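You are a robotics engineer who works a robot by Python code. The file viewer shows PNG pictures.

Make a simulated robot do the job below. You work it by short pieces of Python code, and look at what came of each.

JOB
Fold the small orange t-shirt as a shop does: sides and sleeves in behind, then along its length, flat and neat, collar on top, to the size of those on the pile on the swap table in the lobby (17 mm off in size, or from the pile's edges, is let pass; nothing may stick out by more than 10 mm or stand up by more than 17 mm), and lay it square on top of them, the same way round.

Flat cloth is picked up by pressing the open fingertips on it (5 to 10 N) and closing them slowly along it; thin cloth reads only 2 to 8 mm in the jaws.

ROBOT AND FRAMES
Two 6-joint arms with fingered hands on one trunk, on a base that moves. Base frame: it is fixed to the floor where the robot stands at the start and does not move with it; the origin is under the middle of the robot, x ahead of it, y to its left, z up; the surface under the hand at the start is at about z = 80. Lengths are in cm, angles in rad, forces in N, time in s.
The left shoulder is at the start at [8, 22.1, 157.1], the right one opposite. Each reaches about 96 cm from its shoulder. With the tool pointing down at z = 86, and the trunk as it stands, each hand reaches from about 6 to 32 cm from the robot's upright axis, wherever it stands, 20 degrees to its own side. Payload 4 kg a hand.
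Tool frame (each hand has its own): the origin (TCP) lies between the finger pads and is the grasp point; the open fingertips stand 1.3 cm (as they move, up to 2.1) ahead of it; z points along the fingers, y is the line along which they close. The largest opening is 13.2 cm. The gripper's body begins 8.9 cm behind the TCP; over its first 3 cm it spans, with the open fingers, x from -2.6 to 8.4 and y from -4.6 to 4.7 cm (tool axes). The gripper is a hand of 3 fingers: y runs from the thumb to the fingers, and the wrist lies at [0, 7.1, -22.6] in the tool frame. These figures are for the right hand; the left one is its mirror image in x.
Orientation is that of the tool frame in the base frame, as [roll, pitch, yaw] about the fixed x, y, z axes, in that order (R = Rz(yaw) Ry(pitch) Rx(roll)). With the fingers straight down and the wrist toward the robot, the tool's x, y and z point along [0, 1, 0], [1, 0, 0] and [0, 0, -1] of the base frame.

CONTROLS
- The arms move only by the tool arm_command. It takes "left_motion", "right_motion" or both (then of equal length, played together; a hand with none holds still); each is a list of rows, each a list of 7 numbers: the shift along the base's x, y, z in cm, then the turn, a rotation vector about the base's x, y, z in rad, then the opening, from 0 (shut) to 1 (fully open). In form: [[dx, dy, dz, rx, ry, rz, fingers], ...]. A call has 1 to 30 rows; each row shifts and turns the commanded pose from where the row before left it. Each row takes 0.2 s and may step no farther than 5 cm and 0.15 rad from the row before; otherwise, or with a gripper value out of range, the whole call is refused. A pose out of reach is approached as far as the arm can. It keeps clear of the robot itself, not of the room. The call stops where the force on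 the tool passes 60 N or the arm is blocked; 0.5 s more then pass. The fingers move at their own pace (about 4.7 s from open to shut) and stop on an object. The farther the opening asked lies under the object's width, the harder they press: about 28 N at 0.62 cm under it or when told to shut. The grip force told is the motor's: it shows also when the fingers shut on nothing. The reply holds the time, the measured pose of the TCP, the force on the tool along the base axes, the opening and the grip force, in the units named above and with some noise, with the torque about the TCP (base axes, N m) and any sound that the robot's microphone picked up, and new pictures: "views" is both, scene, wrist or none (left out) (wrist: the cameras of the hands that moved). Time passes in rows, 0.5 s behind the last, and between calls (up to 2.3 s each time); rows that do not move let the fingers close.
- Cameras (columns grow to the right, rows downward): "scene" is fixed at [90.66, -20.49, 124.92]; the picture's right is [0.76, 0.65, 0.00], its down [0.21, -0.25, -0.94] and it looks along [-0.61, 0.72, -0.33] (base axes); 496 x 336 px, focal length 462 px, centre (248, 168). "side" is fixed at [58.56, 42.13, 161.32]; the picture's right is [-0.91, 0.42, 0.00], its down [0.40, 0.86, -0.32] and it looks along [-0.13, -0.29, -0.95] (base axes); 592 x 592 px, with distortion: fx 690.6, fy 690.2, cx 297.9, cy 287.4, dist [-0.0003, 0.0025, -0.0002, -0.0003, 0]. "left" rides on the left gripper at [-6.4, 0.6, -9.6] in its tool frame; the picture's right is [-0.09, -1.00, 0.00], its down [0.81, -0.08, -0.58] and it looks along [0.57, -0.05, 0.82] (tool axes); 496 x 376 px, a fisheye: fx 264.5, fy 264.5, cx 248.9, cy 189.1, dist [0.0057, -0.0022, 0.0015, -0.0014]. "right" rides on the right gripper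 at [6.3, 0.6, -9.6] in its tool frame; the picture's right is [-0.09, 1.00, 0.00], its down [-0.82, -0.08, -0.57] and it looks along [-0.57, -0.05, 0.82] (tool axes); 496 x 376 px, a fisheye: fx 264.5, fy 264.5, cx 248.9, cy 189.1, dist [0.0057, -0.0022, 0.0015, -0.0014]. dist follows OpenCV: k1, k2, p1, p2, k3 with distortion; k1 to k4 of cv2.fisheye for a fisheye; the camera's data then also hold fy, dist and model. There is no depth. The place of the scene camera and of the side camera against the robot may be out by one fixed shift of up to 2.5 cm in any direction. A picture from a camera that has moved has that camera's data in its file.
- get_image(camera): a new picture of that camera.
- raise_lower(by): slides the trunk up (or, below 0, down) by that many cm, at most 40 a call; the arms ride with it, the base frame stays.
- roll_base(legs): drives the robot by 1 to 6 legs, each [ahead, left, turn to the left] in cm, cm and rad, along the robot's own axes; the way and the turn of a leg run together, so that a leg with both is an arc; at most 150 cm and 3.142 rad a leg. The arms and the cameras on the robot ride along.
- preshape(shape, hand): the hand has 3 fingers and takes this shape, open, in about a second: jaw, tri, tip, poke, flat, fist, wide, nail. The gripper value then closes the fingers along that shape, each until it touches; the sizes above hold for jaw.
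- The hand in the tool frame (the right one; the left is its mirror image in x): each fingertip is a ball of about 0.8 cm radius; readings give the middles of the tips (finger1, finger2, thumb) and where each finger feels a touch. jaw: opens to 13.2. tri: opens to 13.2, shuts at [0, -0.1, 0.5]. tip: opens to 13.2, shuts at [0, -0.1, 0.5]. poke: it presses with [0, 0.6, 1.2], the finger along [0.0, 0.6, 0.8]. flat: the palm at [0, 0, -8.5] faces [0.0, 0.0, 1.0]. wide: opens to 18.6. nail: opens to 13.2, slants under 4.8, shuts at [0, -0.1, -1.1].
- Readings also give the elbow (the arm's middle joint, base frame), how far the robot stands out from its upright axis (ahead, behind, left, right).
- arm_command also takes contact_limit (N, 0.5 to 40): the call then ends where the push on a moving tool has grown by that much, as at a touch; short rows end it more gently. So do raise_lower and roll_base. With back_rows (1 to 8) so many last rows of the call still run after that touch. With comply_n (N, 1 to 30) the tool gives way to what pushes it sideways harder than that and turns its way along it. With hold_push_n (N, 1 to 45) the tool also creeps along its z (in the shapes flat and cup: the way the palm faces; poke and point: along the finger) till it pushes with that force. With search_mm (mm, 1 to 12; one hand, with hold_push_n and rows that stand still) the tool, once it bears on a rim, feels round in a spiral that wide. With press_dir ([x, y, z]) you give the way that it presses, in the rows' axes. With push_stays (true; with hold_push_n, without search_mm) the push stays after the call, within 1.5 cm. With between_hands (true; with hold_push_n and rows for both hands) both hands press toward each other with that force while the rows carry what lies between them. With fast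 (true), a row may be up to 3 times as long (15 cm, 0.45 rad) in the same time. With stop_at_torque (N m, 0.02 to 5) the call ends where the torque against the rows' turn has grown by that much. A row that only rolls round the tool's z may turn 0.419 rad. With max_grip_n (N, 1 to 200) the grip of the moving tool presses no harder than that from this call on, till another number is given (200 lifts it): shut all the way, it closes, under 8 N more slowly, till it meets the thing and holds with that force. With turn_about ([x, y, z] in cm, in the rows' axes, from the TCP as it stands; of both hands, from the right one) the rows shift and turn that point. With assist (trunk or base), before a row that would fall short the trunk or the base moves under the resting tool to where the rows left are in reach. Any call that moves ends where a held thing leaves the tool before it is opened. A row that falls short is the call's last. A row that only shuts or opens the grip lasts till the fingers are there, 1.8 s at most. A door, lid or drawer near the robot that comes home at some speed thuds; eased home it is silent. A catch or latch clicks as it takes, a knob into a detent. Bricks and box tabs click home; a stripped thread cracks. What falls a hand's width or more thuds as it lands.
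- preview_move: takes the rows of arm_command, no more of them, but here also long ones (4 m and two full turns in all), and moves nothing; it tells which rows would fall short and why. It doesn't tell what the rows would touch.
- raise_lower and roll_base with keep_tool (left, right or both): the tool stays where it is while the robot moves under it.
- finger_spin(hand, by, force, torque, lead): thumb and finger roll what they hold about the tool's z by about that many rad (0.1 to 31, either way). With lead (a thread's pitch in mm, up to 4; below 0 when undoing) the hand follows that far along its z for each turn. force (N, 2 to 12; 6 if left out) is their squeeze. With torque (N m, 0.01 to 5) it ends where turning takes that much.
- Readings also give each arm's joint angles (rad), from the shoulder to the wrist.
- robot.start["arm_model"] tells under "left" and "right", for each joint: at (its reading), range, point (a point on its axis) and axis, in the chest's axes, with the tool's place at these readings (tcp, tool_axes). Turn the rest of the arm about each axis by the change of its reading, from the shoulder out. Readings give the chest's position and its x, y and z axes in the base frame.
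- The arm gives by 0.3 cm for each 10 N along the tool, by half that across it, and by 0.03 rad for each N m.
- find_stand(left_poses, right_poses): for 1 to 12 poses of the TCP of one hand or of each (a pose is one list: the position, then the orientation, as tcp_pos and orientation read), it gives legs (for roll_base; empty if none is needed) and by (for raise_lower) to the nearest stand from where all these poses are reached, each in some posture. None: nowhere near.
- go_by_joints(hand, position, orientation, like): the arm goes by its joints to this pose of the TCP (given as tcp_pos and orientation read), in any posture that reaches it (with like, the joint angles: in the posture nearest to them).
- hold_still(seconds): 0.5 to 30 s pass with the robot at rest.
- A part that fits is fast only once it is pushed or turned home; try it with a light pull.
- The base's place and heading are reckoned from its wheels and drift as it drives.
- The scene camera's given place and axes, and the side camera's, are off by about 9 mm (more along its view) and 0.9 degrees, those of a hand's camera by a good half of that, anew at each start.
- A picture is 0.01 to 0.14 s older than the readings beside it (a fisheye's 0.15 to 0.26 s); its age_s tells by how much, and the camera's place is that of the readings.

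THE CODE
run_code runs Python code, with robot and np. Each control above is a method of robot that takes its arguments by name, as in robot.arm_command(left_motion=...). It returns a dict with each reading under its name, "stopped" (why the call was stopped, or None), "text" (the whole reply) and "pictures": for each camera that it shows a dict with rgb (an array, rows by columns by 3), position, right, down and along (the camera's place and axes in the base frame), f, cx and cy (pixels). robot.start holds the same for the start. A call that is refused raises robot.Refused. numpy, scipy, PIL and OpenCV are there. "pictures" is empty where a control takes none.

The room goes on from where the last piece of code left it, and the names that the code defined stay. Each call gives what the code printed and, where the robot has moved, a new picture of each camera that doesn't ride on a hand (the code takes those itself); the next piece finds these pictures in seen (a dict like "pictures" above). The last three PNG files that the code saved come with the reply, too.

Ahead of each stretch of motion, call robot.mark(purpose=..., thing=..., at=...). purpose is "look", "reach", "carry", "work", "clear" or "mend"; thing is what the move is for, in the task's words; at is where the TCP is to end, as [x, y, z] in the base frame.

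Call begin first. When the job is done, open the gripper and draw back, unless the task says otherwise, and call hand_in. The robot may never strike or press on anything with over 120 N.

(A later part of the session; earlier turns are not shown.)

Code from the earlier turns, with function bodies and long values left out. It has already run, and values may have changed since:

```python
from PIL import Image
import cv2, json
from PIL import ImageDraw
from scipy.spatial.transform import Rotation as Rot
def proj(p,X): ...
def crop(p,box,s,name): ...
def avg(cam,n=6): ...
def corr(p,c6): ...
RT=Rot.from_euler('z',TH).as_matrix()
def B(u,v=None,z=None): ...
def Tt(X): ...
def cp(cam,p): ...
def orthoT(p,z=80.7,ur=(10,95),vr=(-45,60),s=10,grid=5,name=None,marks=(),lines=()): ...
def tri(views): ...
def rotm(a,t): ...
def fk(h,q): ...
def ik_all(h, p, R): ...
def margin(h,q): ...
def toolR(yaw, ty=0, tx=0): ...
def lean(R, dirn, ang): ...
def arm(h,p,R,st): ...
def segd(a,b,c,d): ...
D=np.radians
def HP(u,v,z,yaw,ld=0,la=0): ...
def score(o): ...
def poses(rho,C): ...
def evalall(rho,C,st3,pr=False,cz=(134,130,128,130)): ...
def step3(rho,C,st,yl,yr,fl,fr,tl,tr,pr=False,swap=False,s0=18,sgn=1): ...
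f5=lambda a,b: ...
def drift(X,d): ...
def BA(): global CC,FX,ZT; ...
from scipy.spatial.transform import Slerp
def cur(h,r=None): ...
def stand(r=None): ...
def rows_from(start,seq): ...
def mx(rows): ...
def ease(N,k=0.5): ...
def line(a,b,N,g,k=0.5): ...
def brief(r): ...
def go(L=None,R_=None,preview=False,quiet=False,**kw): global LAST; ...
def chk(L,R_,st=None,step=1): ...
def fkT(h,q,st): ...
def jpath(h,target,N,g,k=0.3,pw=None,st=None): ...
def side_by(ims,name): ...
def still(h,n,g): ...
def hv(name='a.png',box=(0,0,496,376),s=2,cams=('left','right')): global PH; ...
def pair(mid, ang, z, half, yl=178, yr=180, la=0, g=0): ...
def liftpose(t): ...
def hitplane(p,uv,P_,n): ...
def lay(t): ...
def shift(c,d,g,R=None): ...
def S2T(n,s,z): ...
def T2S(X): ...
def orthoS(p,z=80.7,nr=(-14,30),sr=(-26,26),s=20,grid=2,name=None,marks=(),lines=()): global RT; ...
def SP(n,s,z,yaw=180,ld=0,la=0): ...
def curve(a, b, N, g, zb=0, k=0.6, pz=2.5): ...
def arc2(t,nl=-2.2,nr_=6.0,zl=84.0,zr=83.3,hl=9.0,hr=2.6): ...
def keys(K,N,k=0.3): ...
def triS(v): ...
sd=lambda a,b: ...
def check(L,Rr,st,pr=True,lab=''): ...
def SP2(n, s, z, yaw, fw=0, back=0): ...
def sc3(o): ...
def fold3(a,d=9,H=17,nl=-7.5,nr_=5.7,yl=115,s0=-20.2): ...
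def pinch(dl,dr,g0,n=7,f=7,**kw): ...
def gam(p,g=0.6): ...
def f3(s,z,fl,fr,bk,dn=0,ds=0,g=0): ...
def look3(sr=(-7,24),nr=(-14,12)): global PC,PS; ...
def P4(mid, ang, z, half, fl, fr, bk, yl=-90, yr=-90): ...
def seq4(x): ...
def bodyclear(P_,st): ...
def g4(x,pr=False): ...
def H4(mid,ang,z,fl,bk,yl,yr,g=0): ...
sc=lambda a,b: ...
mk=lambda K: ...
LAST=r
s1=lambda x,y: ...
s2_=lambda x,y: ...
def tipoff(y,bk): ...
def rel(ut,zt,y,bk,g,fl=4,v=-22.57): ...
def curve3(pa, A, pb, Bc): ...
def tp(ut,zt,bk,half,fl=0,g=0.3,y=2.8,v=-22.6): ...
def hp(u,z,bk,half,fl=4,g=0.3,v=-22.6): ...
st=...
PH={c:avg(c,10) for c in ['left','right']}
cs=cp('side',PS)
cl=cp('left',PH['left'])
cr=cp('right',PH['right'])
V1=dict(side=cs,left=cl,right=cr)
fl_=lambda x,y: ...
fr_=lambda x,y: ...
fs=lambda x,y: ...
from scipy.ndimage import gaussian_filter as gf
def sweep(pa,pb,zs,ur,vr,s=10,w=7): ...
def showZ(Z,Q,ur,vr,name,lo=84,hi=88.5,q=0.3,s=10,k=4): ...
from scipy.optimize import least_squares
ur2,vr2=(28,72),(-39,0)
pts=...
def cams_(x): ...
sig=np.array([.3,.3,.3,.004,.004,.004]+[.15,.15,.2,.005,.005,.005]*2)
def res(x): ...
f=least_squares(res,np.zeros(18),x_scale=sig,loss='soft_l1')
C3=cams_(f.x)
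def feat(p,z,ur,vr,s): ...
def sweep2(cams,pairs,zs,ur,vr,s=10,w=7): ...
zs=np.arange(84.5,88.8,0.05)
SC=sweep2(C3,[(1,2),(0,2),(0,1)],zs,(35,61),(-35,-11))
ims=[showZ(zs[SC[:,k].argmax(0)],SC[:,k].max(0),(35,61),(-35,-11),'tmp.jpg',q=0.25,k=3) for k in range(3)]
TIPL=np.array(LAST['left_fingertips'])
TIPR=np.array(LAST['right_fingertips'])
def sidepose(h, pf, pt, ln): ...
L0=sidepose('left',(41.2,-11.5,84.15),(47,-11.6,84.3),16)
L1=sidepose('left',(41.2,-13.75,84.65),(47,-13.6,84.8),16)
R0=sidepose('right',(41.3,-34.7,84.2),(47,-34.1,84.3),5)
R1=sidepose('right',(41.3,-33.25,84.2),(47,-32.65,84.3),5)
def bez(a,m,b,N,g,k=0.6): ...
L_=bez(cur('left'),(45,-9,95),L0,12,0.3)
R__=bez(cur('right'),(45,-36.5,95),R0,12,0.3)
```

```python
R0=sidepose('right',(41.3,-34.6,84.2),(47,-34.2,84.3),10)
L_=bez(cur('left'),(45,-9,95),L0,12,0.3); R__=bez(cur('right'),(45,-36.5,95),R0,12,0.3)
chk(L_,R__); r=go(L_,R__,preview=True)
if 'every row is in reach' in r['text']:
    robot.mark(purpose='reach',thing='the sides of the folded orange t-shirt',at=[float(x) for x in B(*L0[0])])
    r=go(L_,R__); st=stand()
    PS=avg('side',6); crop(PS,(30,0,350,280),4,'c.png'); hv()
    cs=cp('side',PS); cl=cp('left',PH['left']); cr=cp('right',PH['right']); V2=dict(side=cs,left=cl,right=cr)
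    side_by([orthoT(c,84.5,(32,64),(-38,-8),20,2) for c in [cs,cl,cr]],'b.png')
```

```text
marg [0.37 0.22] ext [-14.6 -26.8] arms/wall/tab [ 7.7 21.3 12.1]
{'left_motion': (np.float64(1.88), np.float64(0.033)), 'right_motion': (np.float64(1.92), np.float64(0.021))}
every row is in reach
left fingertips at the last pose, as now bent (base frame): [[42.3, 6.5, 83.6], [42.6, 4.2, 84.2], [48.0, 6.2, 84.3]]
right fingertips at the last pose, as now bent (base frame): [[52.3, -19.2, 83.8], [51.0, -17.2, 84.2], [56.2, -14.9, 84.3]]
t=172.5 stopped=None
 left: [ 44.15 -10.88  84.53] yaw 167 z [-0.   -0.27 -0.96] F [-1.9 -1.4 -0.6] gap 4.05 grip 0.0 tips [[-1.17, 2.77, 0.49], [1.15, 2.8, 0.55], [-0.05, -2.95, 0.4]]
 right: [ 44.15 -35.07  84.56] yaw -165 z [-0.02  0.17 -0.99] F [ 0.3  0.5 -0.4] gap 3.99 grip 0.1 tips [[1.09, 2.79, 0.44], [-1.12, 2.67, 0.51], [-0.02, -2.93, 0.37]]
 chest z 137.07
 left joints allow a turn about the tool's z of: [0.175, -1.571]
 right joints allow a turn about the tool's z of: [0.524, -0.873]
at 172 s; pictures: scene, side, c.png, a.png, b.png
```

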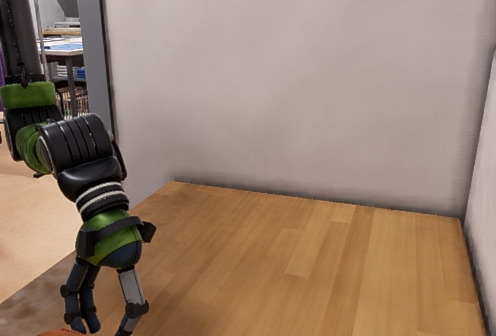

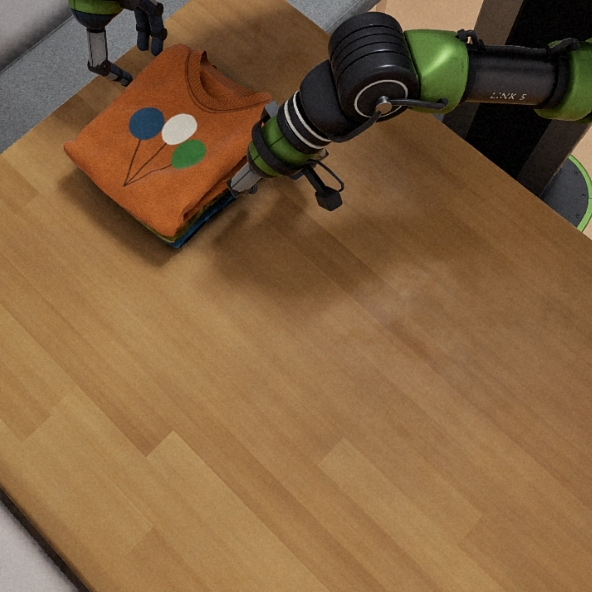

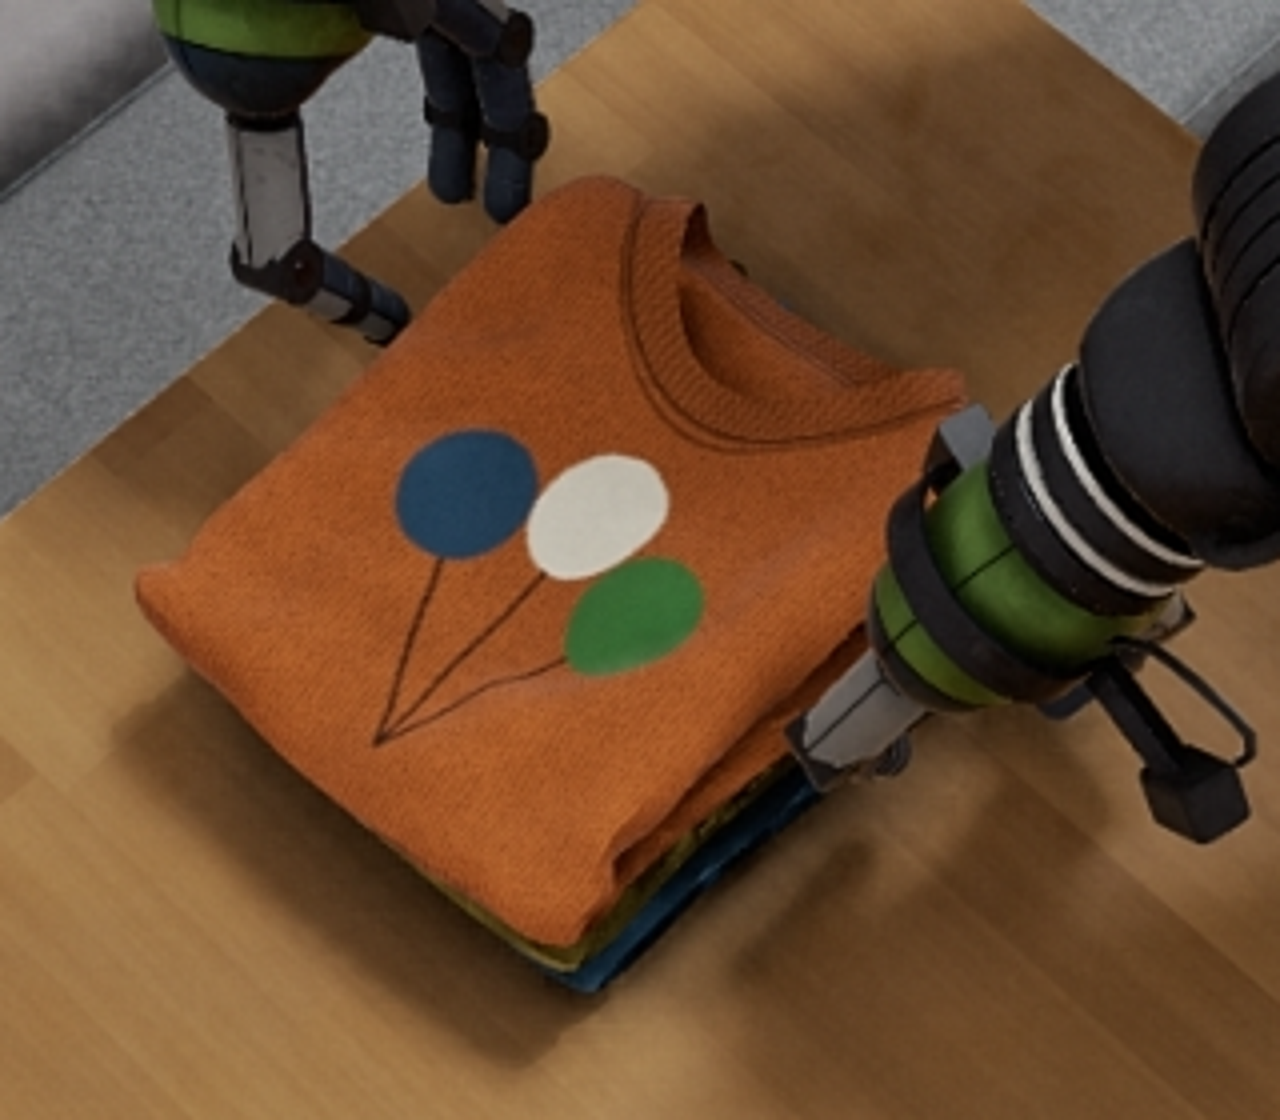

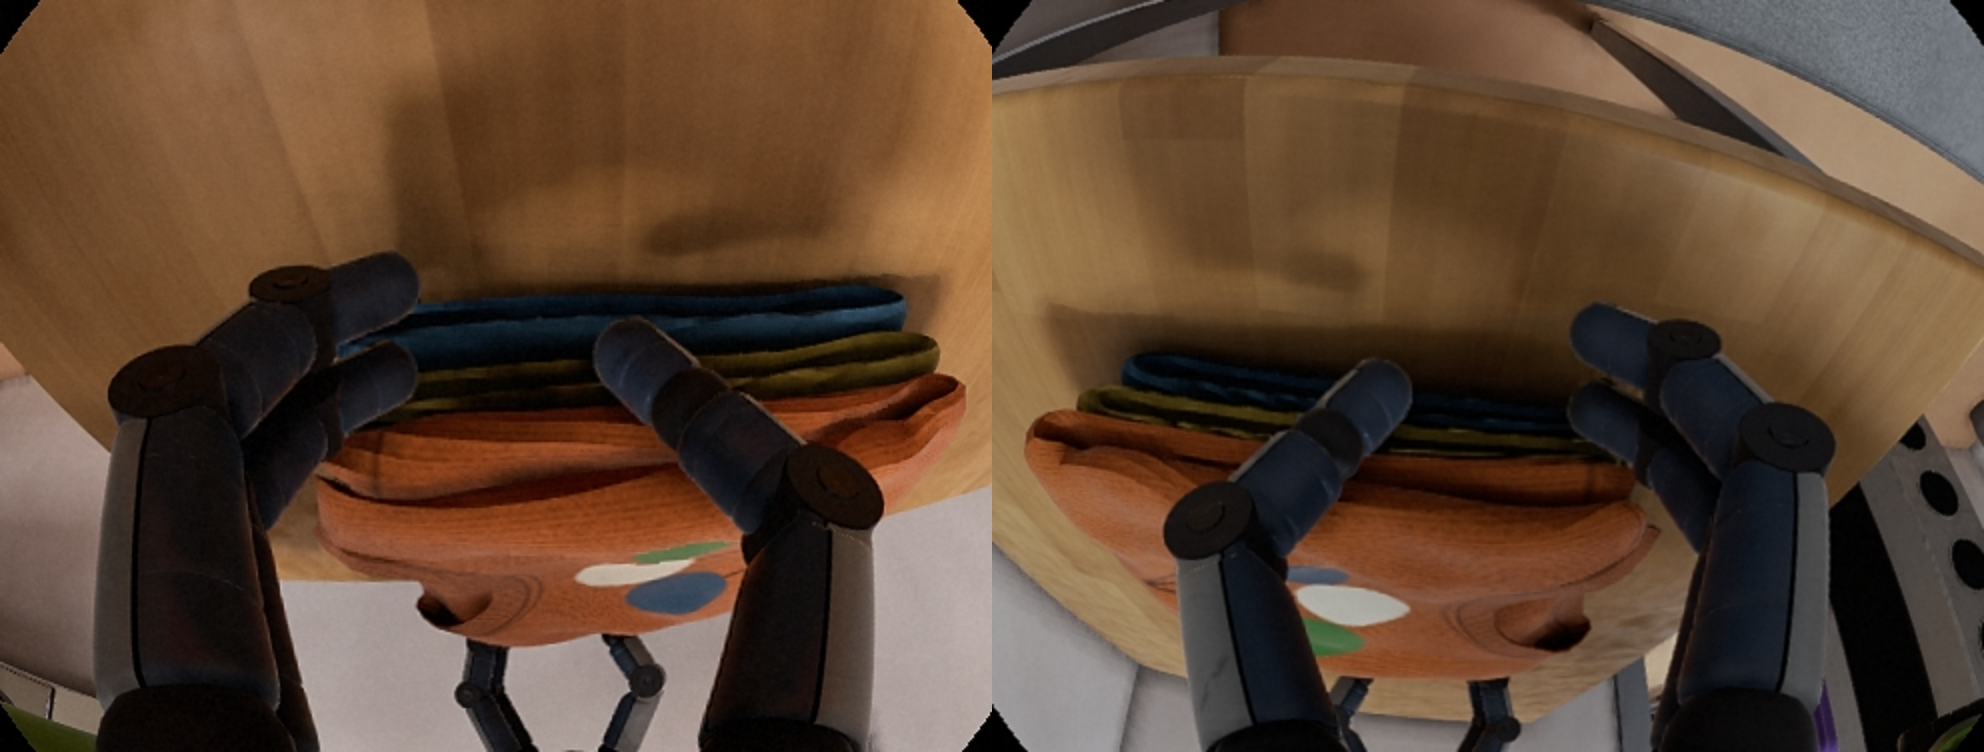

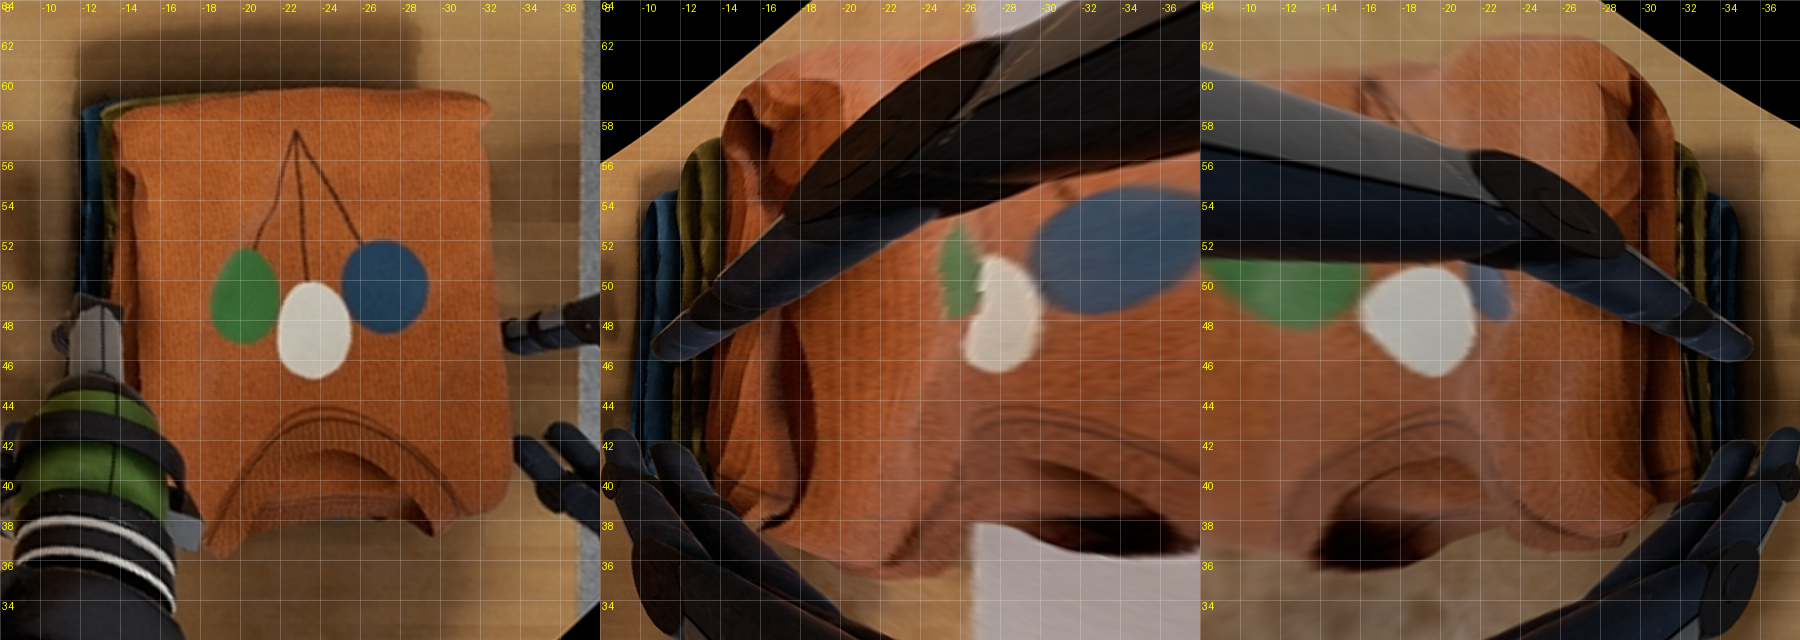

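```python
def vplane(p,v,ur=(34,62),zr=(79,90),s=50):
    us=ur[0]+(np.arange(int((ur[1]-ur[0])*s))+.5)/s; zs_=zr[1]-(np.arange(int((zr[1]-zr[0])*s))+.5)/s
    U,Z_=np.meshgrid(us,zs_); G=np.stack([U,np.full_like(U,v),Z_],-1)@RT.T
    uv=proj(p,G).astype(np.float32); I=Image.fromarray(cv2.remap(gam(p,.7)['rgb'],uv[...,0],uv[...,1],cv2.INTER_CUBIC)); Dr=ImageDraw.Draw(I,'RGBA')
    for z in range(zr[0],zr[1]): Dr.line([(0,(zr[1]-z)*s),(I.width,(zr[1]-z)*s)],fill=(255,255,255,60)); Dr.text((2,(zr[1]-z)*s-11),str(z),fill=(255,255,0,255))
    for u in range(ur[0],ur[1],2): Dr.line([((u-ur[0])*s,0),((u-ur[0])*s,I.height)],fill=(255,255,255,60)); Dr.text(((u-ur[0])*s+2,2),str(u),fill=(255,255,0,255))
    return I
def stack(ims,name):
    W=Image.new('RGB',(max(i.width for i in ims),sum(i.height for i in ims))); y=0
    for i in ims: W.paste(i,(0,y)); y+=i.height
    W.save(name)
PH={c:avg(c,10) for c in ['left','right']}; cl=cp('left',PH['left']); cr=cp('right',PH['right']); V2=dict(side=cs,left=cl,right=cr)
stack([vplane(cl,-14.0),vplane(cr,-32.0)],'a.png')
print(Tt(cl['position']),Tt(cr['position']))
zs=np.arange(82.5,88.8,0.05)
SC=sweep2([V1['left'],V2['left'],V1['right'],V2['right'],cs],[(0,1),(2,3),(4,2)],zs,(35,61),(-35,-11),w=5)
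ims=[showZ(zs[SC[:,k].argmax(0)],SC[:,k].max(0),(35,61),(-35,-11),'tmp.jpg',q=0.25,k=3) for k in range(3)]
side_by(ims,'b.png')
```

```text
[44.73060962 -2.64686975 92.27863937] [ 45.64862048 -44.09880833  93.37291315]
at 172 s; pictures: a.png
```

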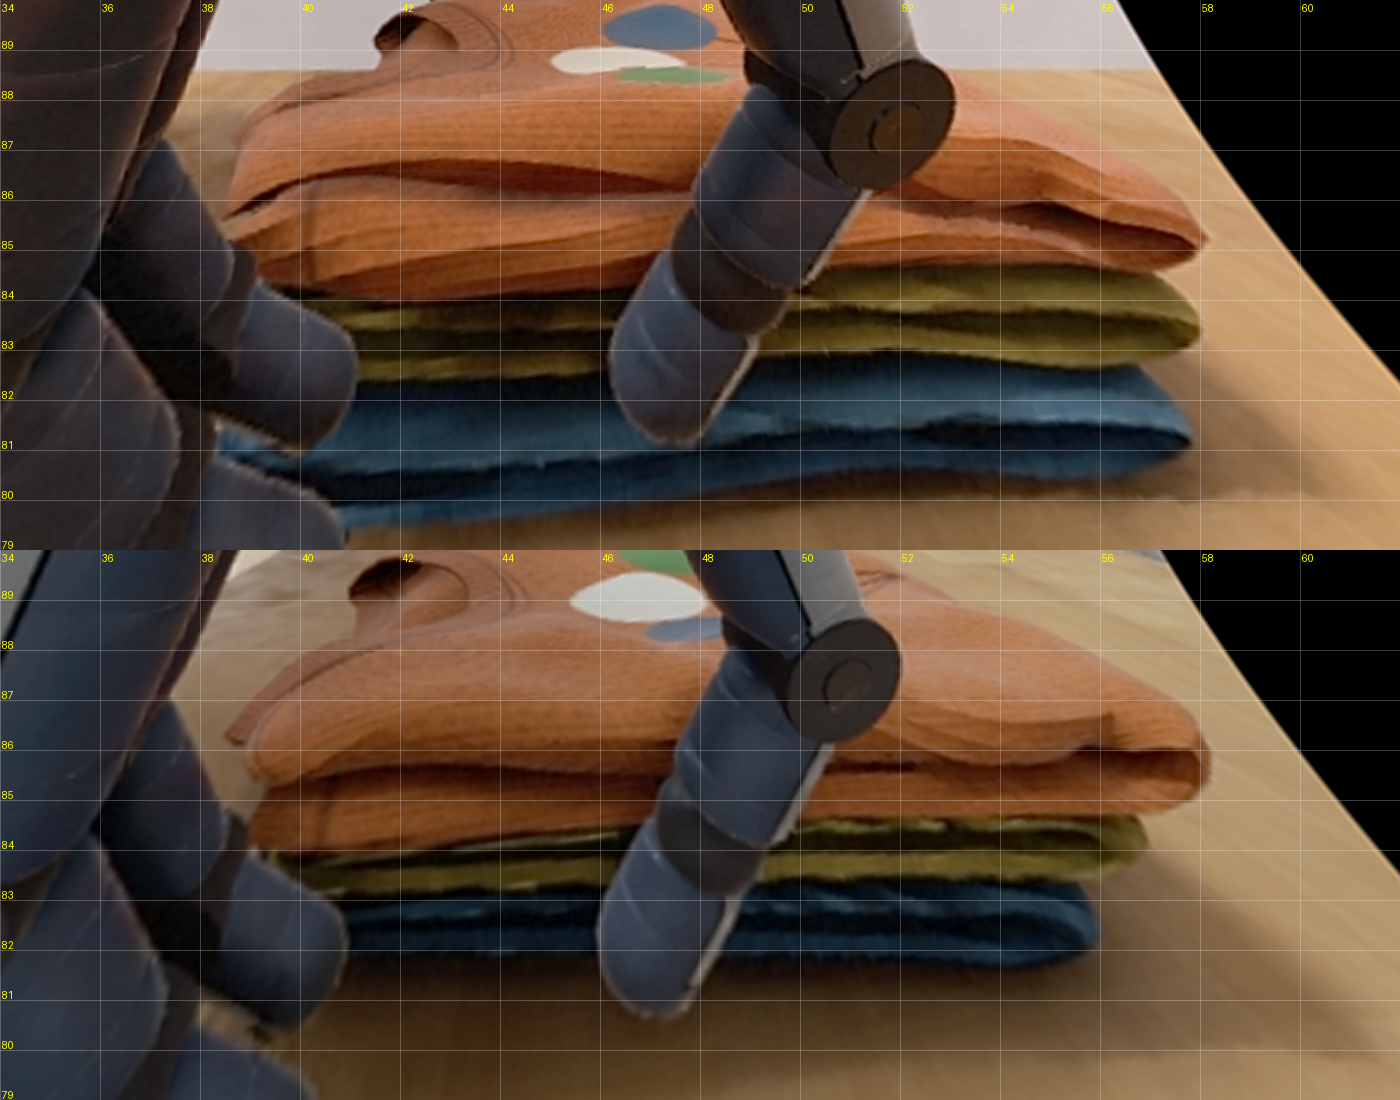

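```python
def sq(h,K,N,g=0.3,k=0.5):
    return [sidepose(h,(uf,vf,zf),(ut,vt,zt),ln)+(g,) for uf,vf,zf,ut,vt,zt,ln in keys(K,N,k)]
KLs=[(41.2,-11.5,84.15,47,-11.6,84.3,16),(41.2,-12.3,84.4,47,-12.4,84.5,16),(41.2,-13.1,85.0,47,-13.05,85.0,16)]
KRs=[(41.3,-34.6,84.2,47,-34.2,84.3,10),(41.3,-33.6,84.4,47,-33.25,84.5,10),(41.3,-32.55,85.1,47,-32.3,85.1,10)]
L_=sq('left',KLs,8); R__=sq('right',KRs,8)
chk(L_,R__); r=go(L_,R__,preview=True)
def look():
    global PS,PH,cs,cl,cr
    PS=avg('side',6); crop(PS,(30,0,350,280),4,'c.png'); hv()
    cs=cp('side',PS); cl=cp('left',PH['left']); cr=cp('right',PH['right'])
    stack([vplane(cl,-14.0),vplane(cr,-32.0)],'b.png')
if 'every row is in reach' in r['text']:
    robot.mark(purpose='work',thing='the orange t-shirt: square its sides to the pile',at=[float(x) for x in B(*L_[-1][0])])
    r=go(L_,R__); st=stand(); look()
```

```text
marg [0.42 0.51] ext [-19.5 -26.8] arms/wall/tab [15.5 21.3 12.1]
{'left_motion': (np.float64(0.27), np.float64(0.009)), 'right_motion': (np.float64(0.34), np.float64(0.007))}
every row is in reach
left fingertips at the last pose, as now bent (base frame): [[42.8, 5.0, 84.4], [43.2, 2.7, 85.1], [48.6, 4.8, 85.0]]
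right fingertips at the last pose, as now bent (base frame): [[51.6, -17.3, 84.7], [50.3, -15.3, 85.1], [55.6, -13.1, 85.1]]
t=174.7 stopped=None
 left: [ 44.23 -12.37  85.32] yaw 169 z [-0.02 -0.28 -0.96] F [-2.   0.6 -0.5] gap 3.86 grip 0.1 tips [[-1.17, 2.77, 0.49], [1.15, 2.8, 0.55], [0.02, -2.76, 0.41]]
 right: [ 44.24 -33.06  85.44] yaw -166 z [-0.03  0.17 -0.98] F [-0.   0.5 -0.8] gap 3.99 grip 0.1 tips [[1.09, 2.79, 0.44], [-1.12, 2.67, 0.51], [-0.02, -2.93, 0.37]]
 chest z 137.07
 left_touch: [-, -, [0.51, -3.07, 1.48]]
 left joints allow a turn about the tool's z of: [0.349, -1.571]
 right joints allow a turn about the tool's z of: [0.524, -0.873]
at 175 s; pictures: scene, side, c.png, a.png, b.png
```

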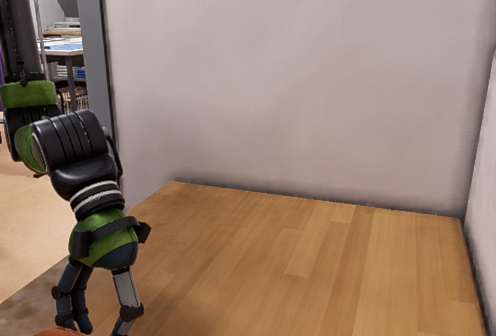

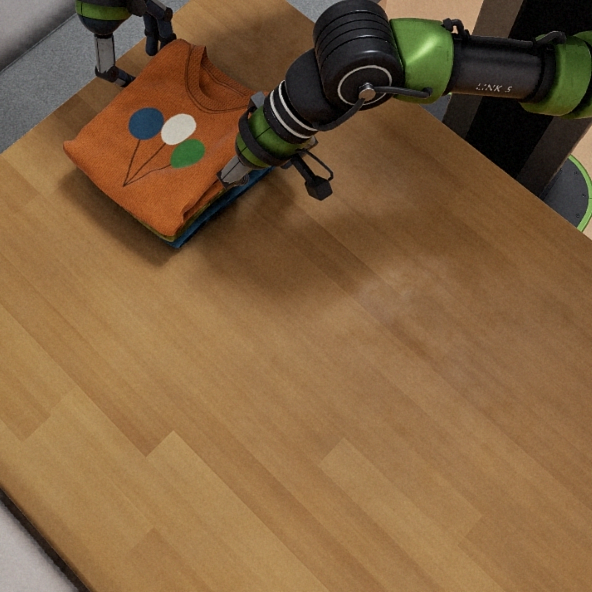

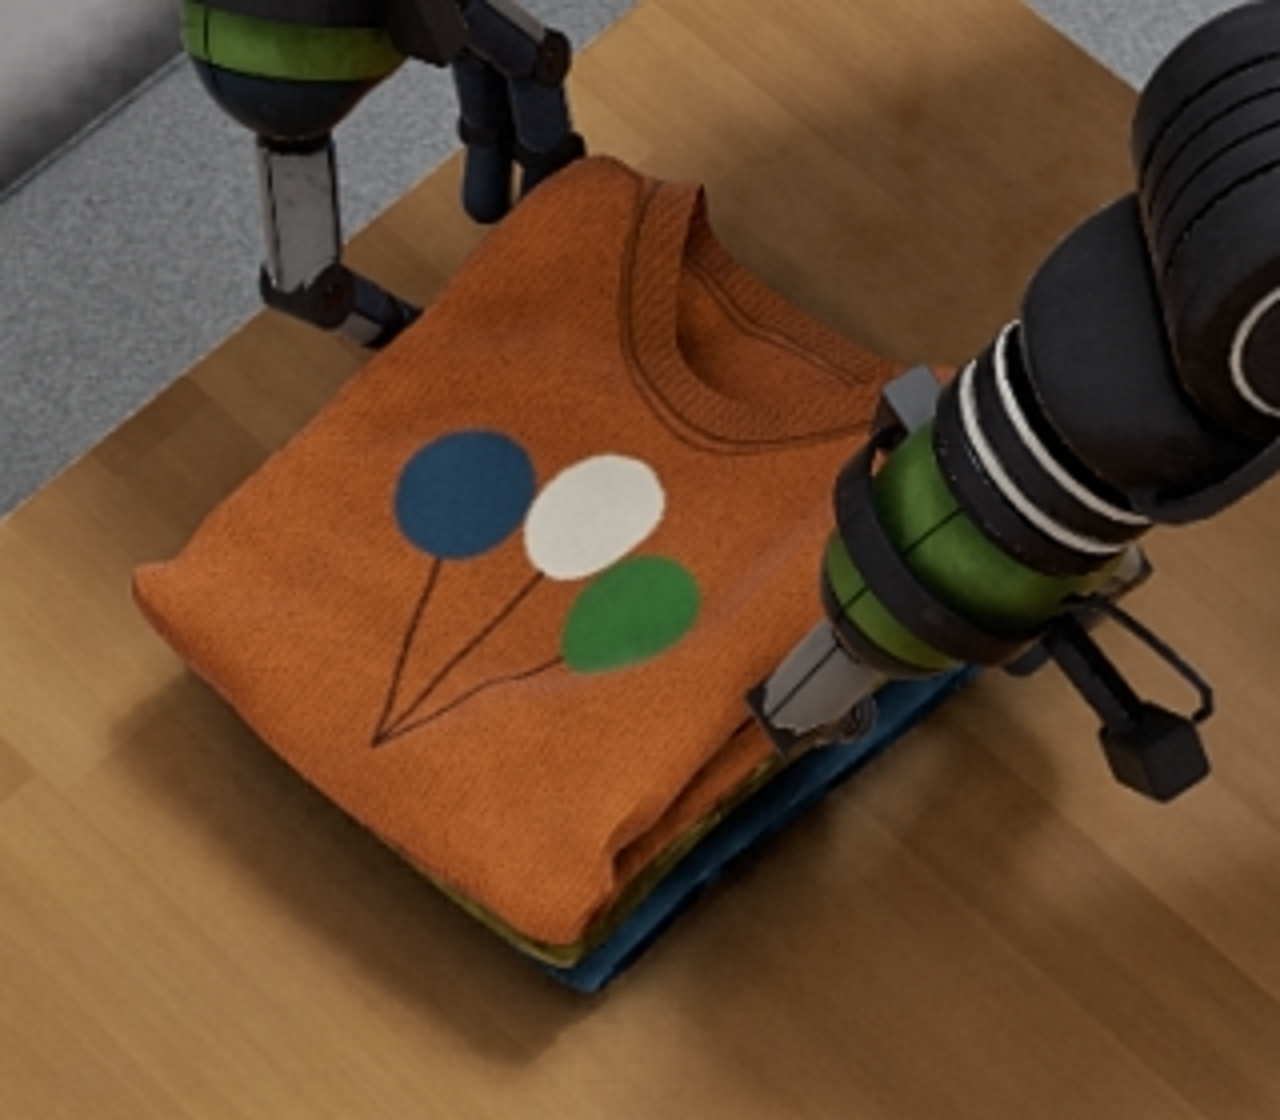

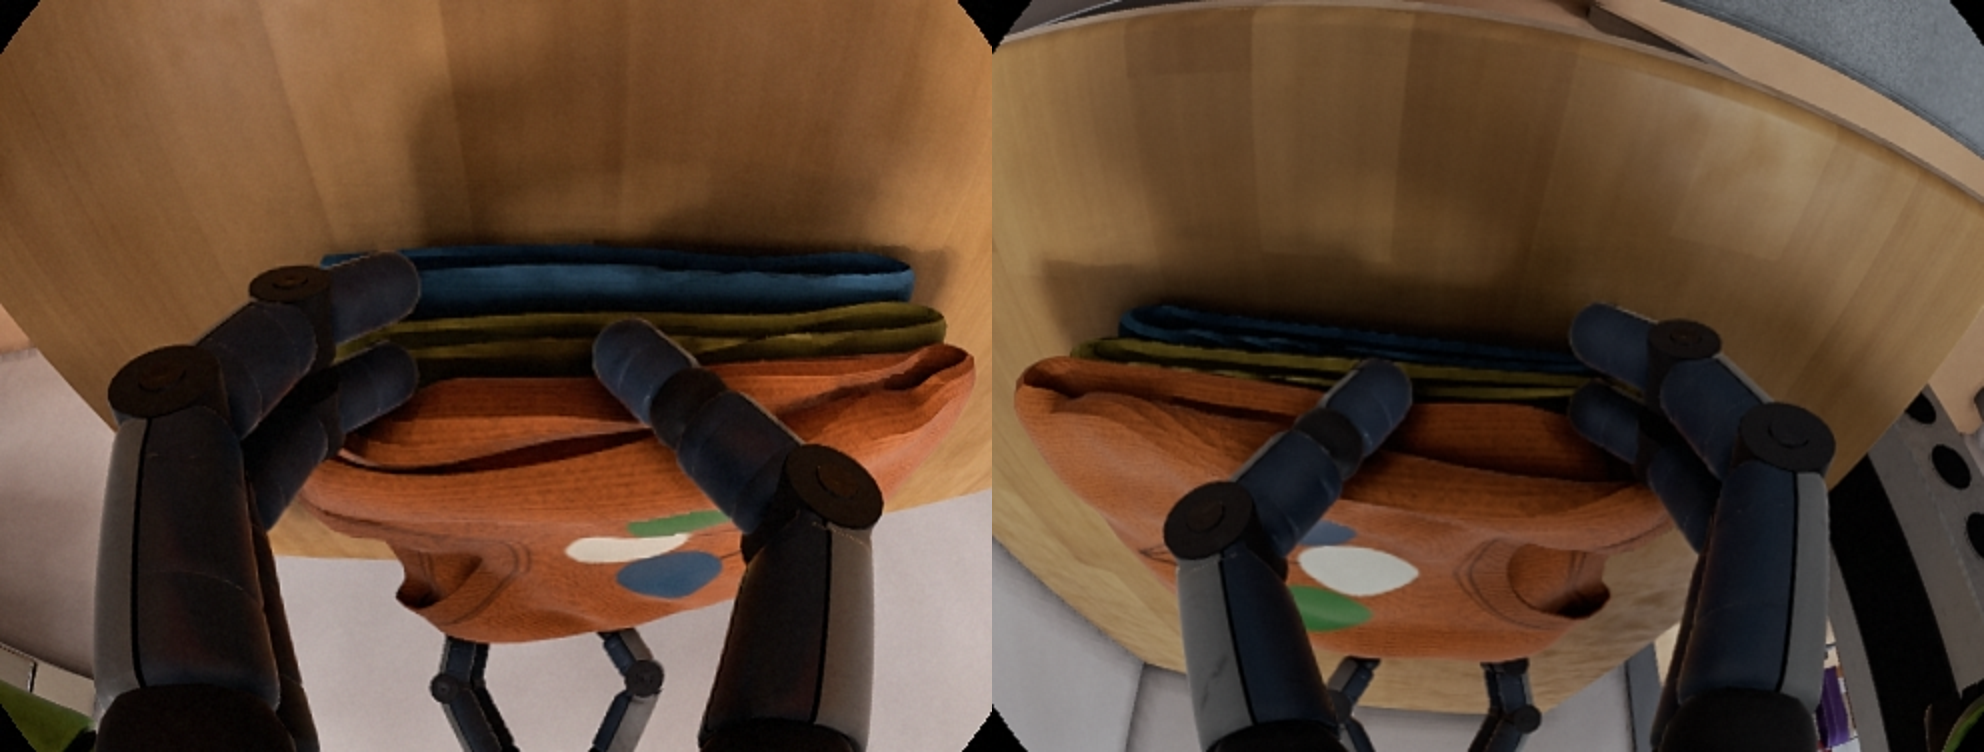

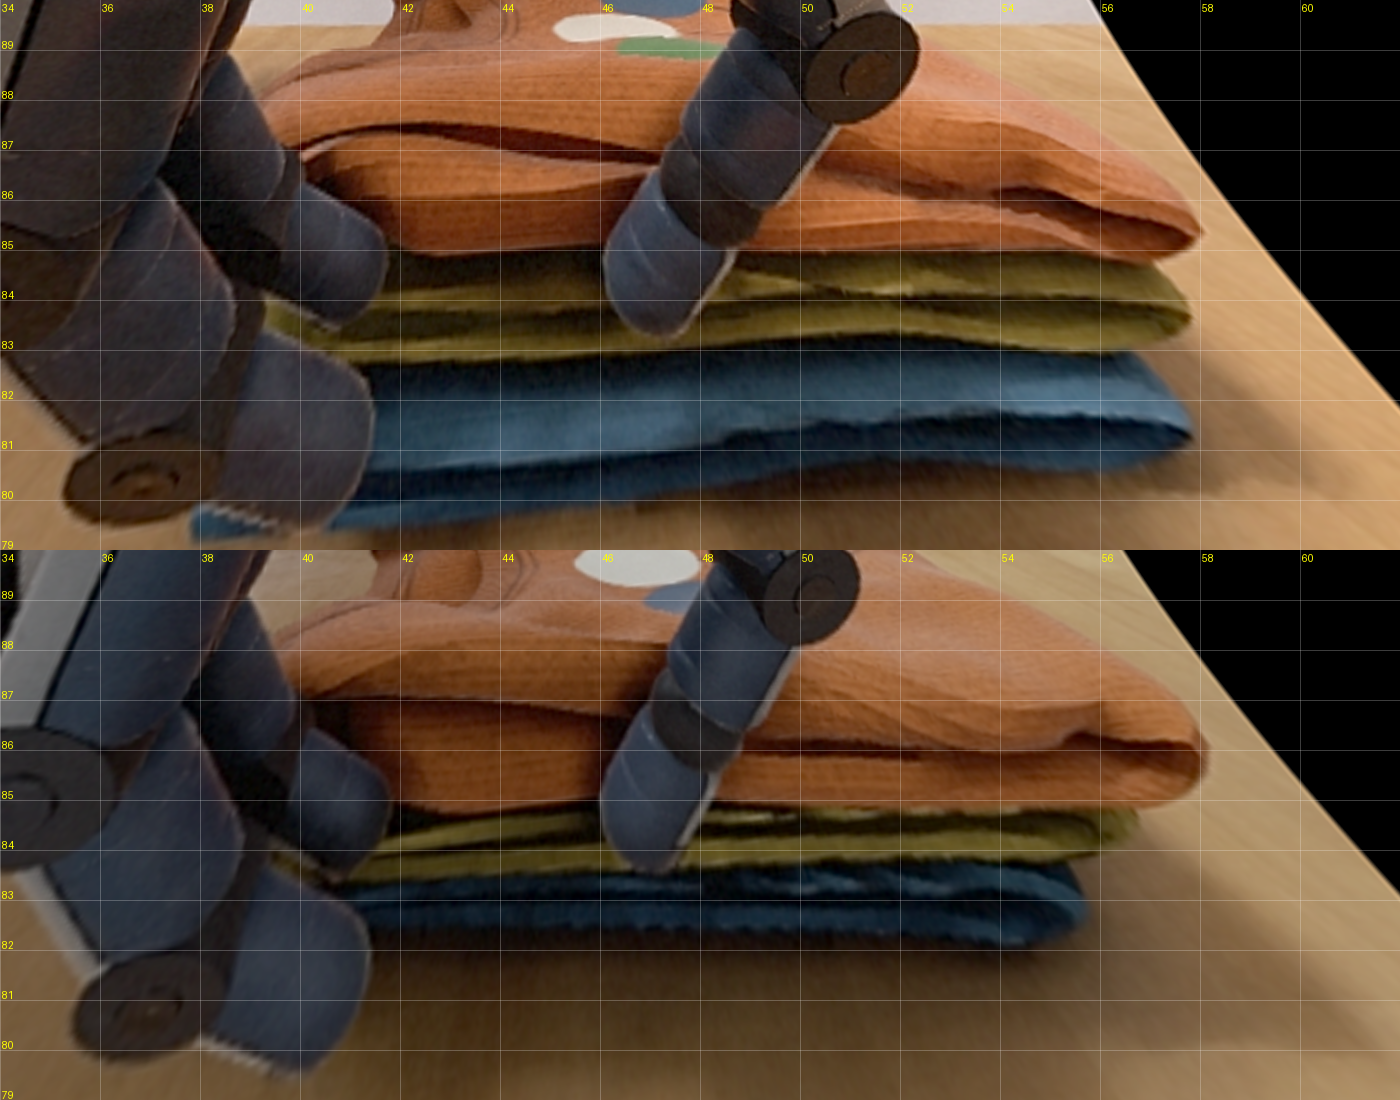

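```python
V3=dict(side=cs,left=cl,right=cr)
c=cur('left'); print('touch',c[0]+c[1]@np.array([0.51,-3.07,1.48]))
KLs=[(41.2,-13.1,85.0,47,-13.05,85.0,16),(41.2,-12.3,85.1,47,-12.3,85.15,16),(41.2,-11.5,85.3,47,-11.55,85.3,16)]
KRs=[(41.3,-32.55,85.1,47,-32.3,85.1,10),(41.3,-33.5,85.1,47,-33.2,85.1,10),(41.3,-34.4,85.3,47,-34.1,85.3,10)]
L_=sq('left',KLs,5); R__=sq('right',KRs,5)
r=go(L_,R__); st=stand(); look(); V4=dict(side=cs,left=cl,right=cr)
```

```text
touch [ 47.10248384 -13.85044734  84.1346097 ]
t=176.1 stopped=None
 left: [ 44.2  -10.89  85.59] yaw 168 z [-0.03 -0.27 -0.96] F [-1.9 -1.4 -1.1] gap 3.93 grip 0.1 tips [[-1.17, 2.77, 0.49], [1.15, 2.8, 0.55], [0.0, -2.89, 0.48]]
 right: [ 44.13 -34.96  85.63] yaw -166 z [-0.04  0.17 -0.98] F [ 0.2  1.1 -1. ] gap 3.99 grip 0.0 tips [[1.09, 2.79, 0.44], [-1.12, 2.67, 0.51], [-0.02, -2.93, 0.37]]
 chest z 137.07
 left joints allow a turn about the tool's z of: [0.349, -1.571]
 right joints allow a turn about the tool's z of: [0.524, -0.873]
at 176 s; pictures: scene, side, c.png, a.png, b.png
```

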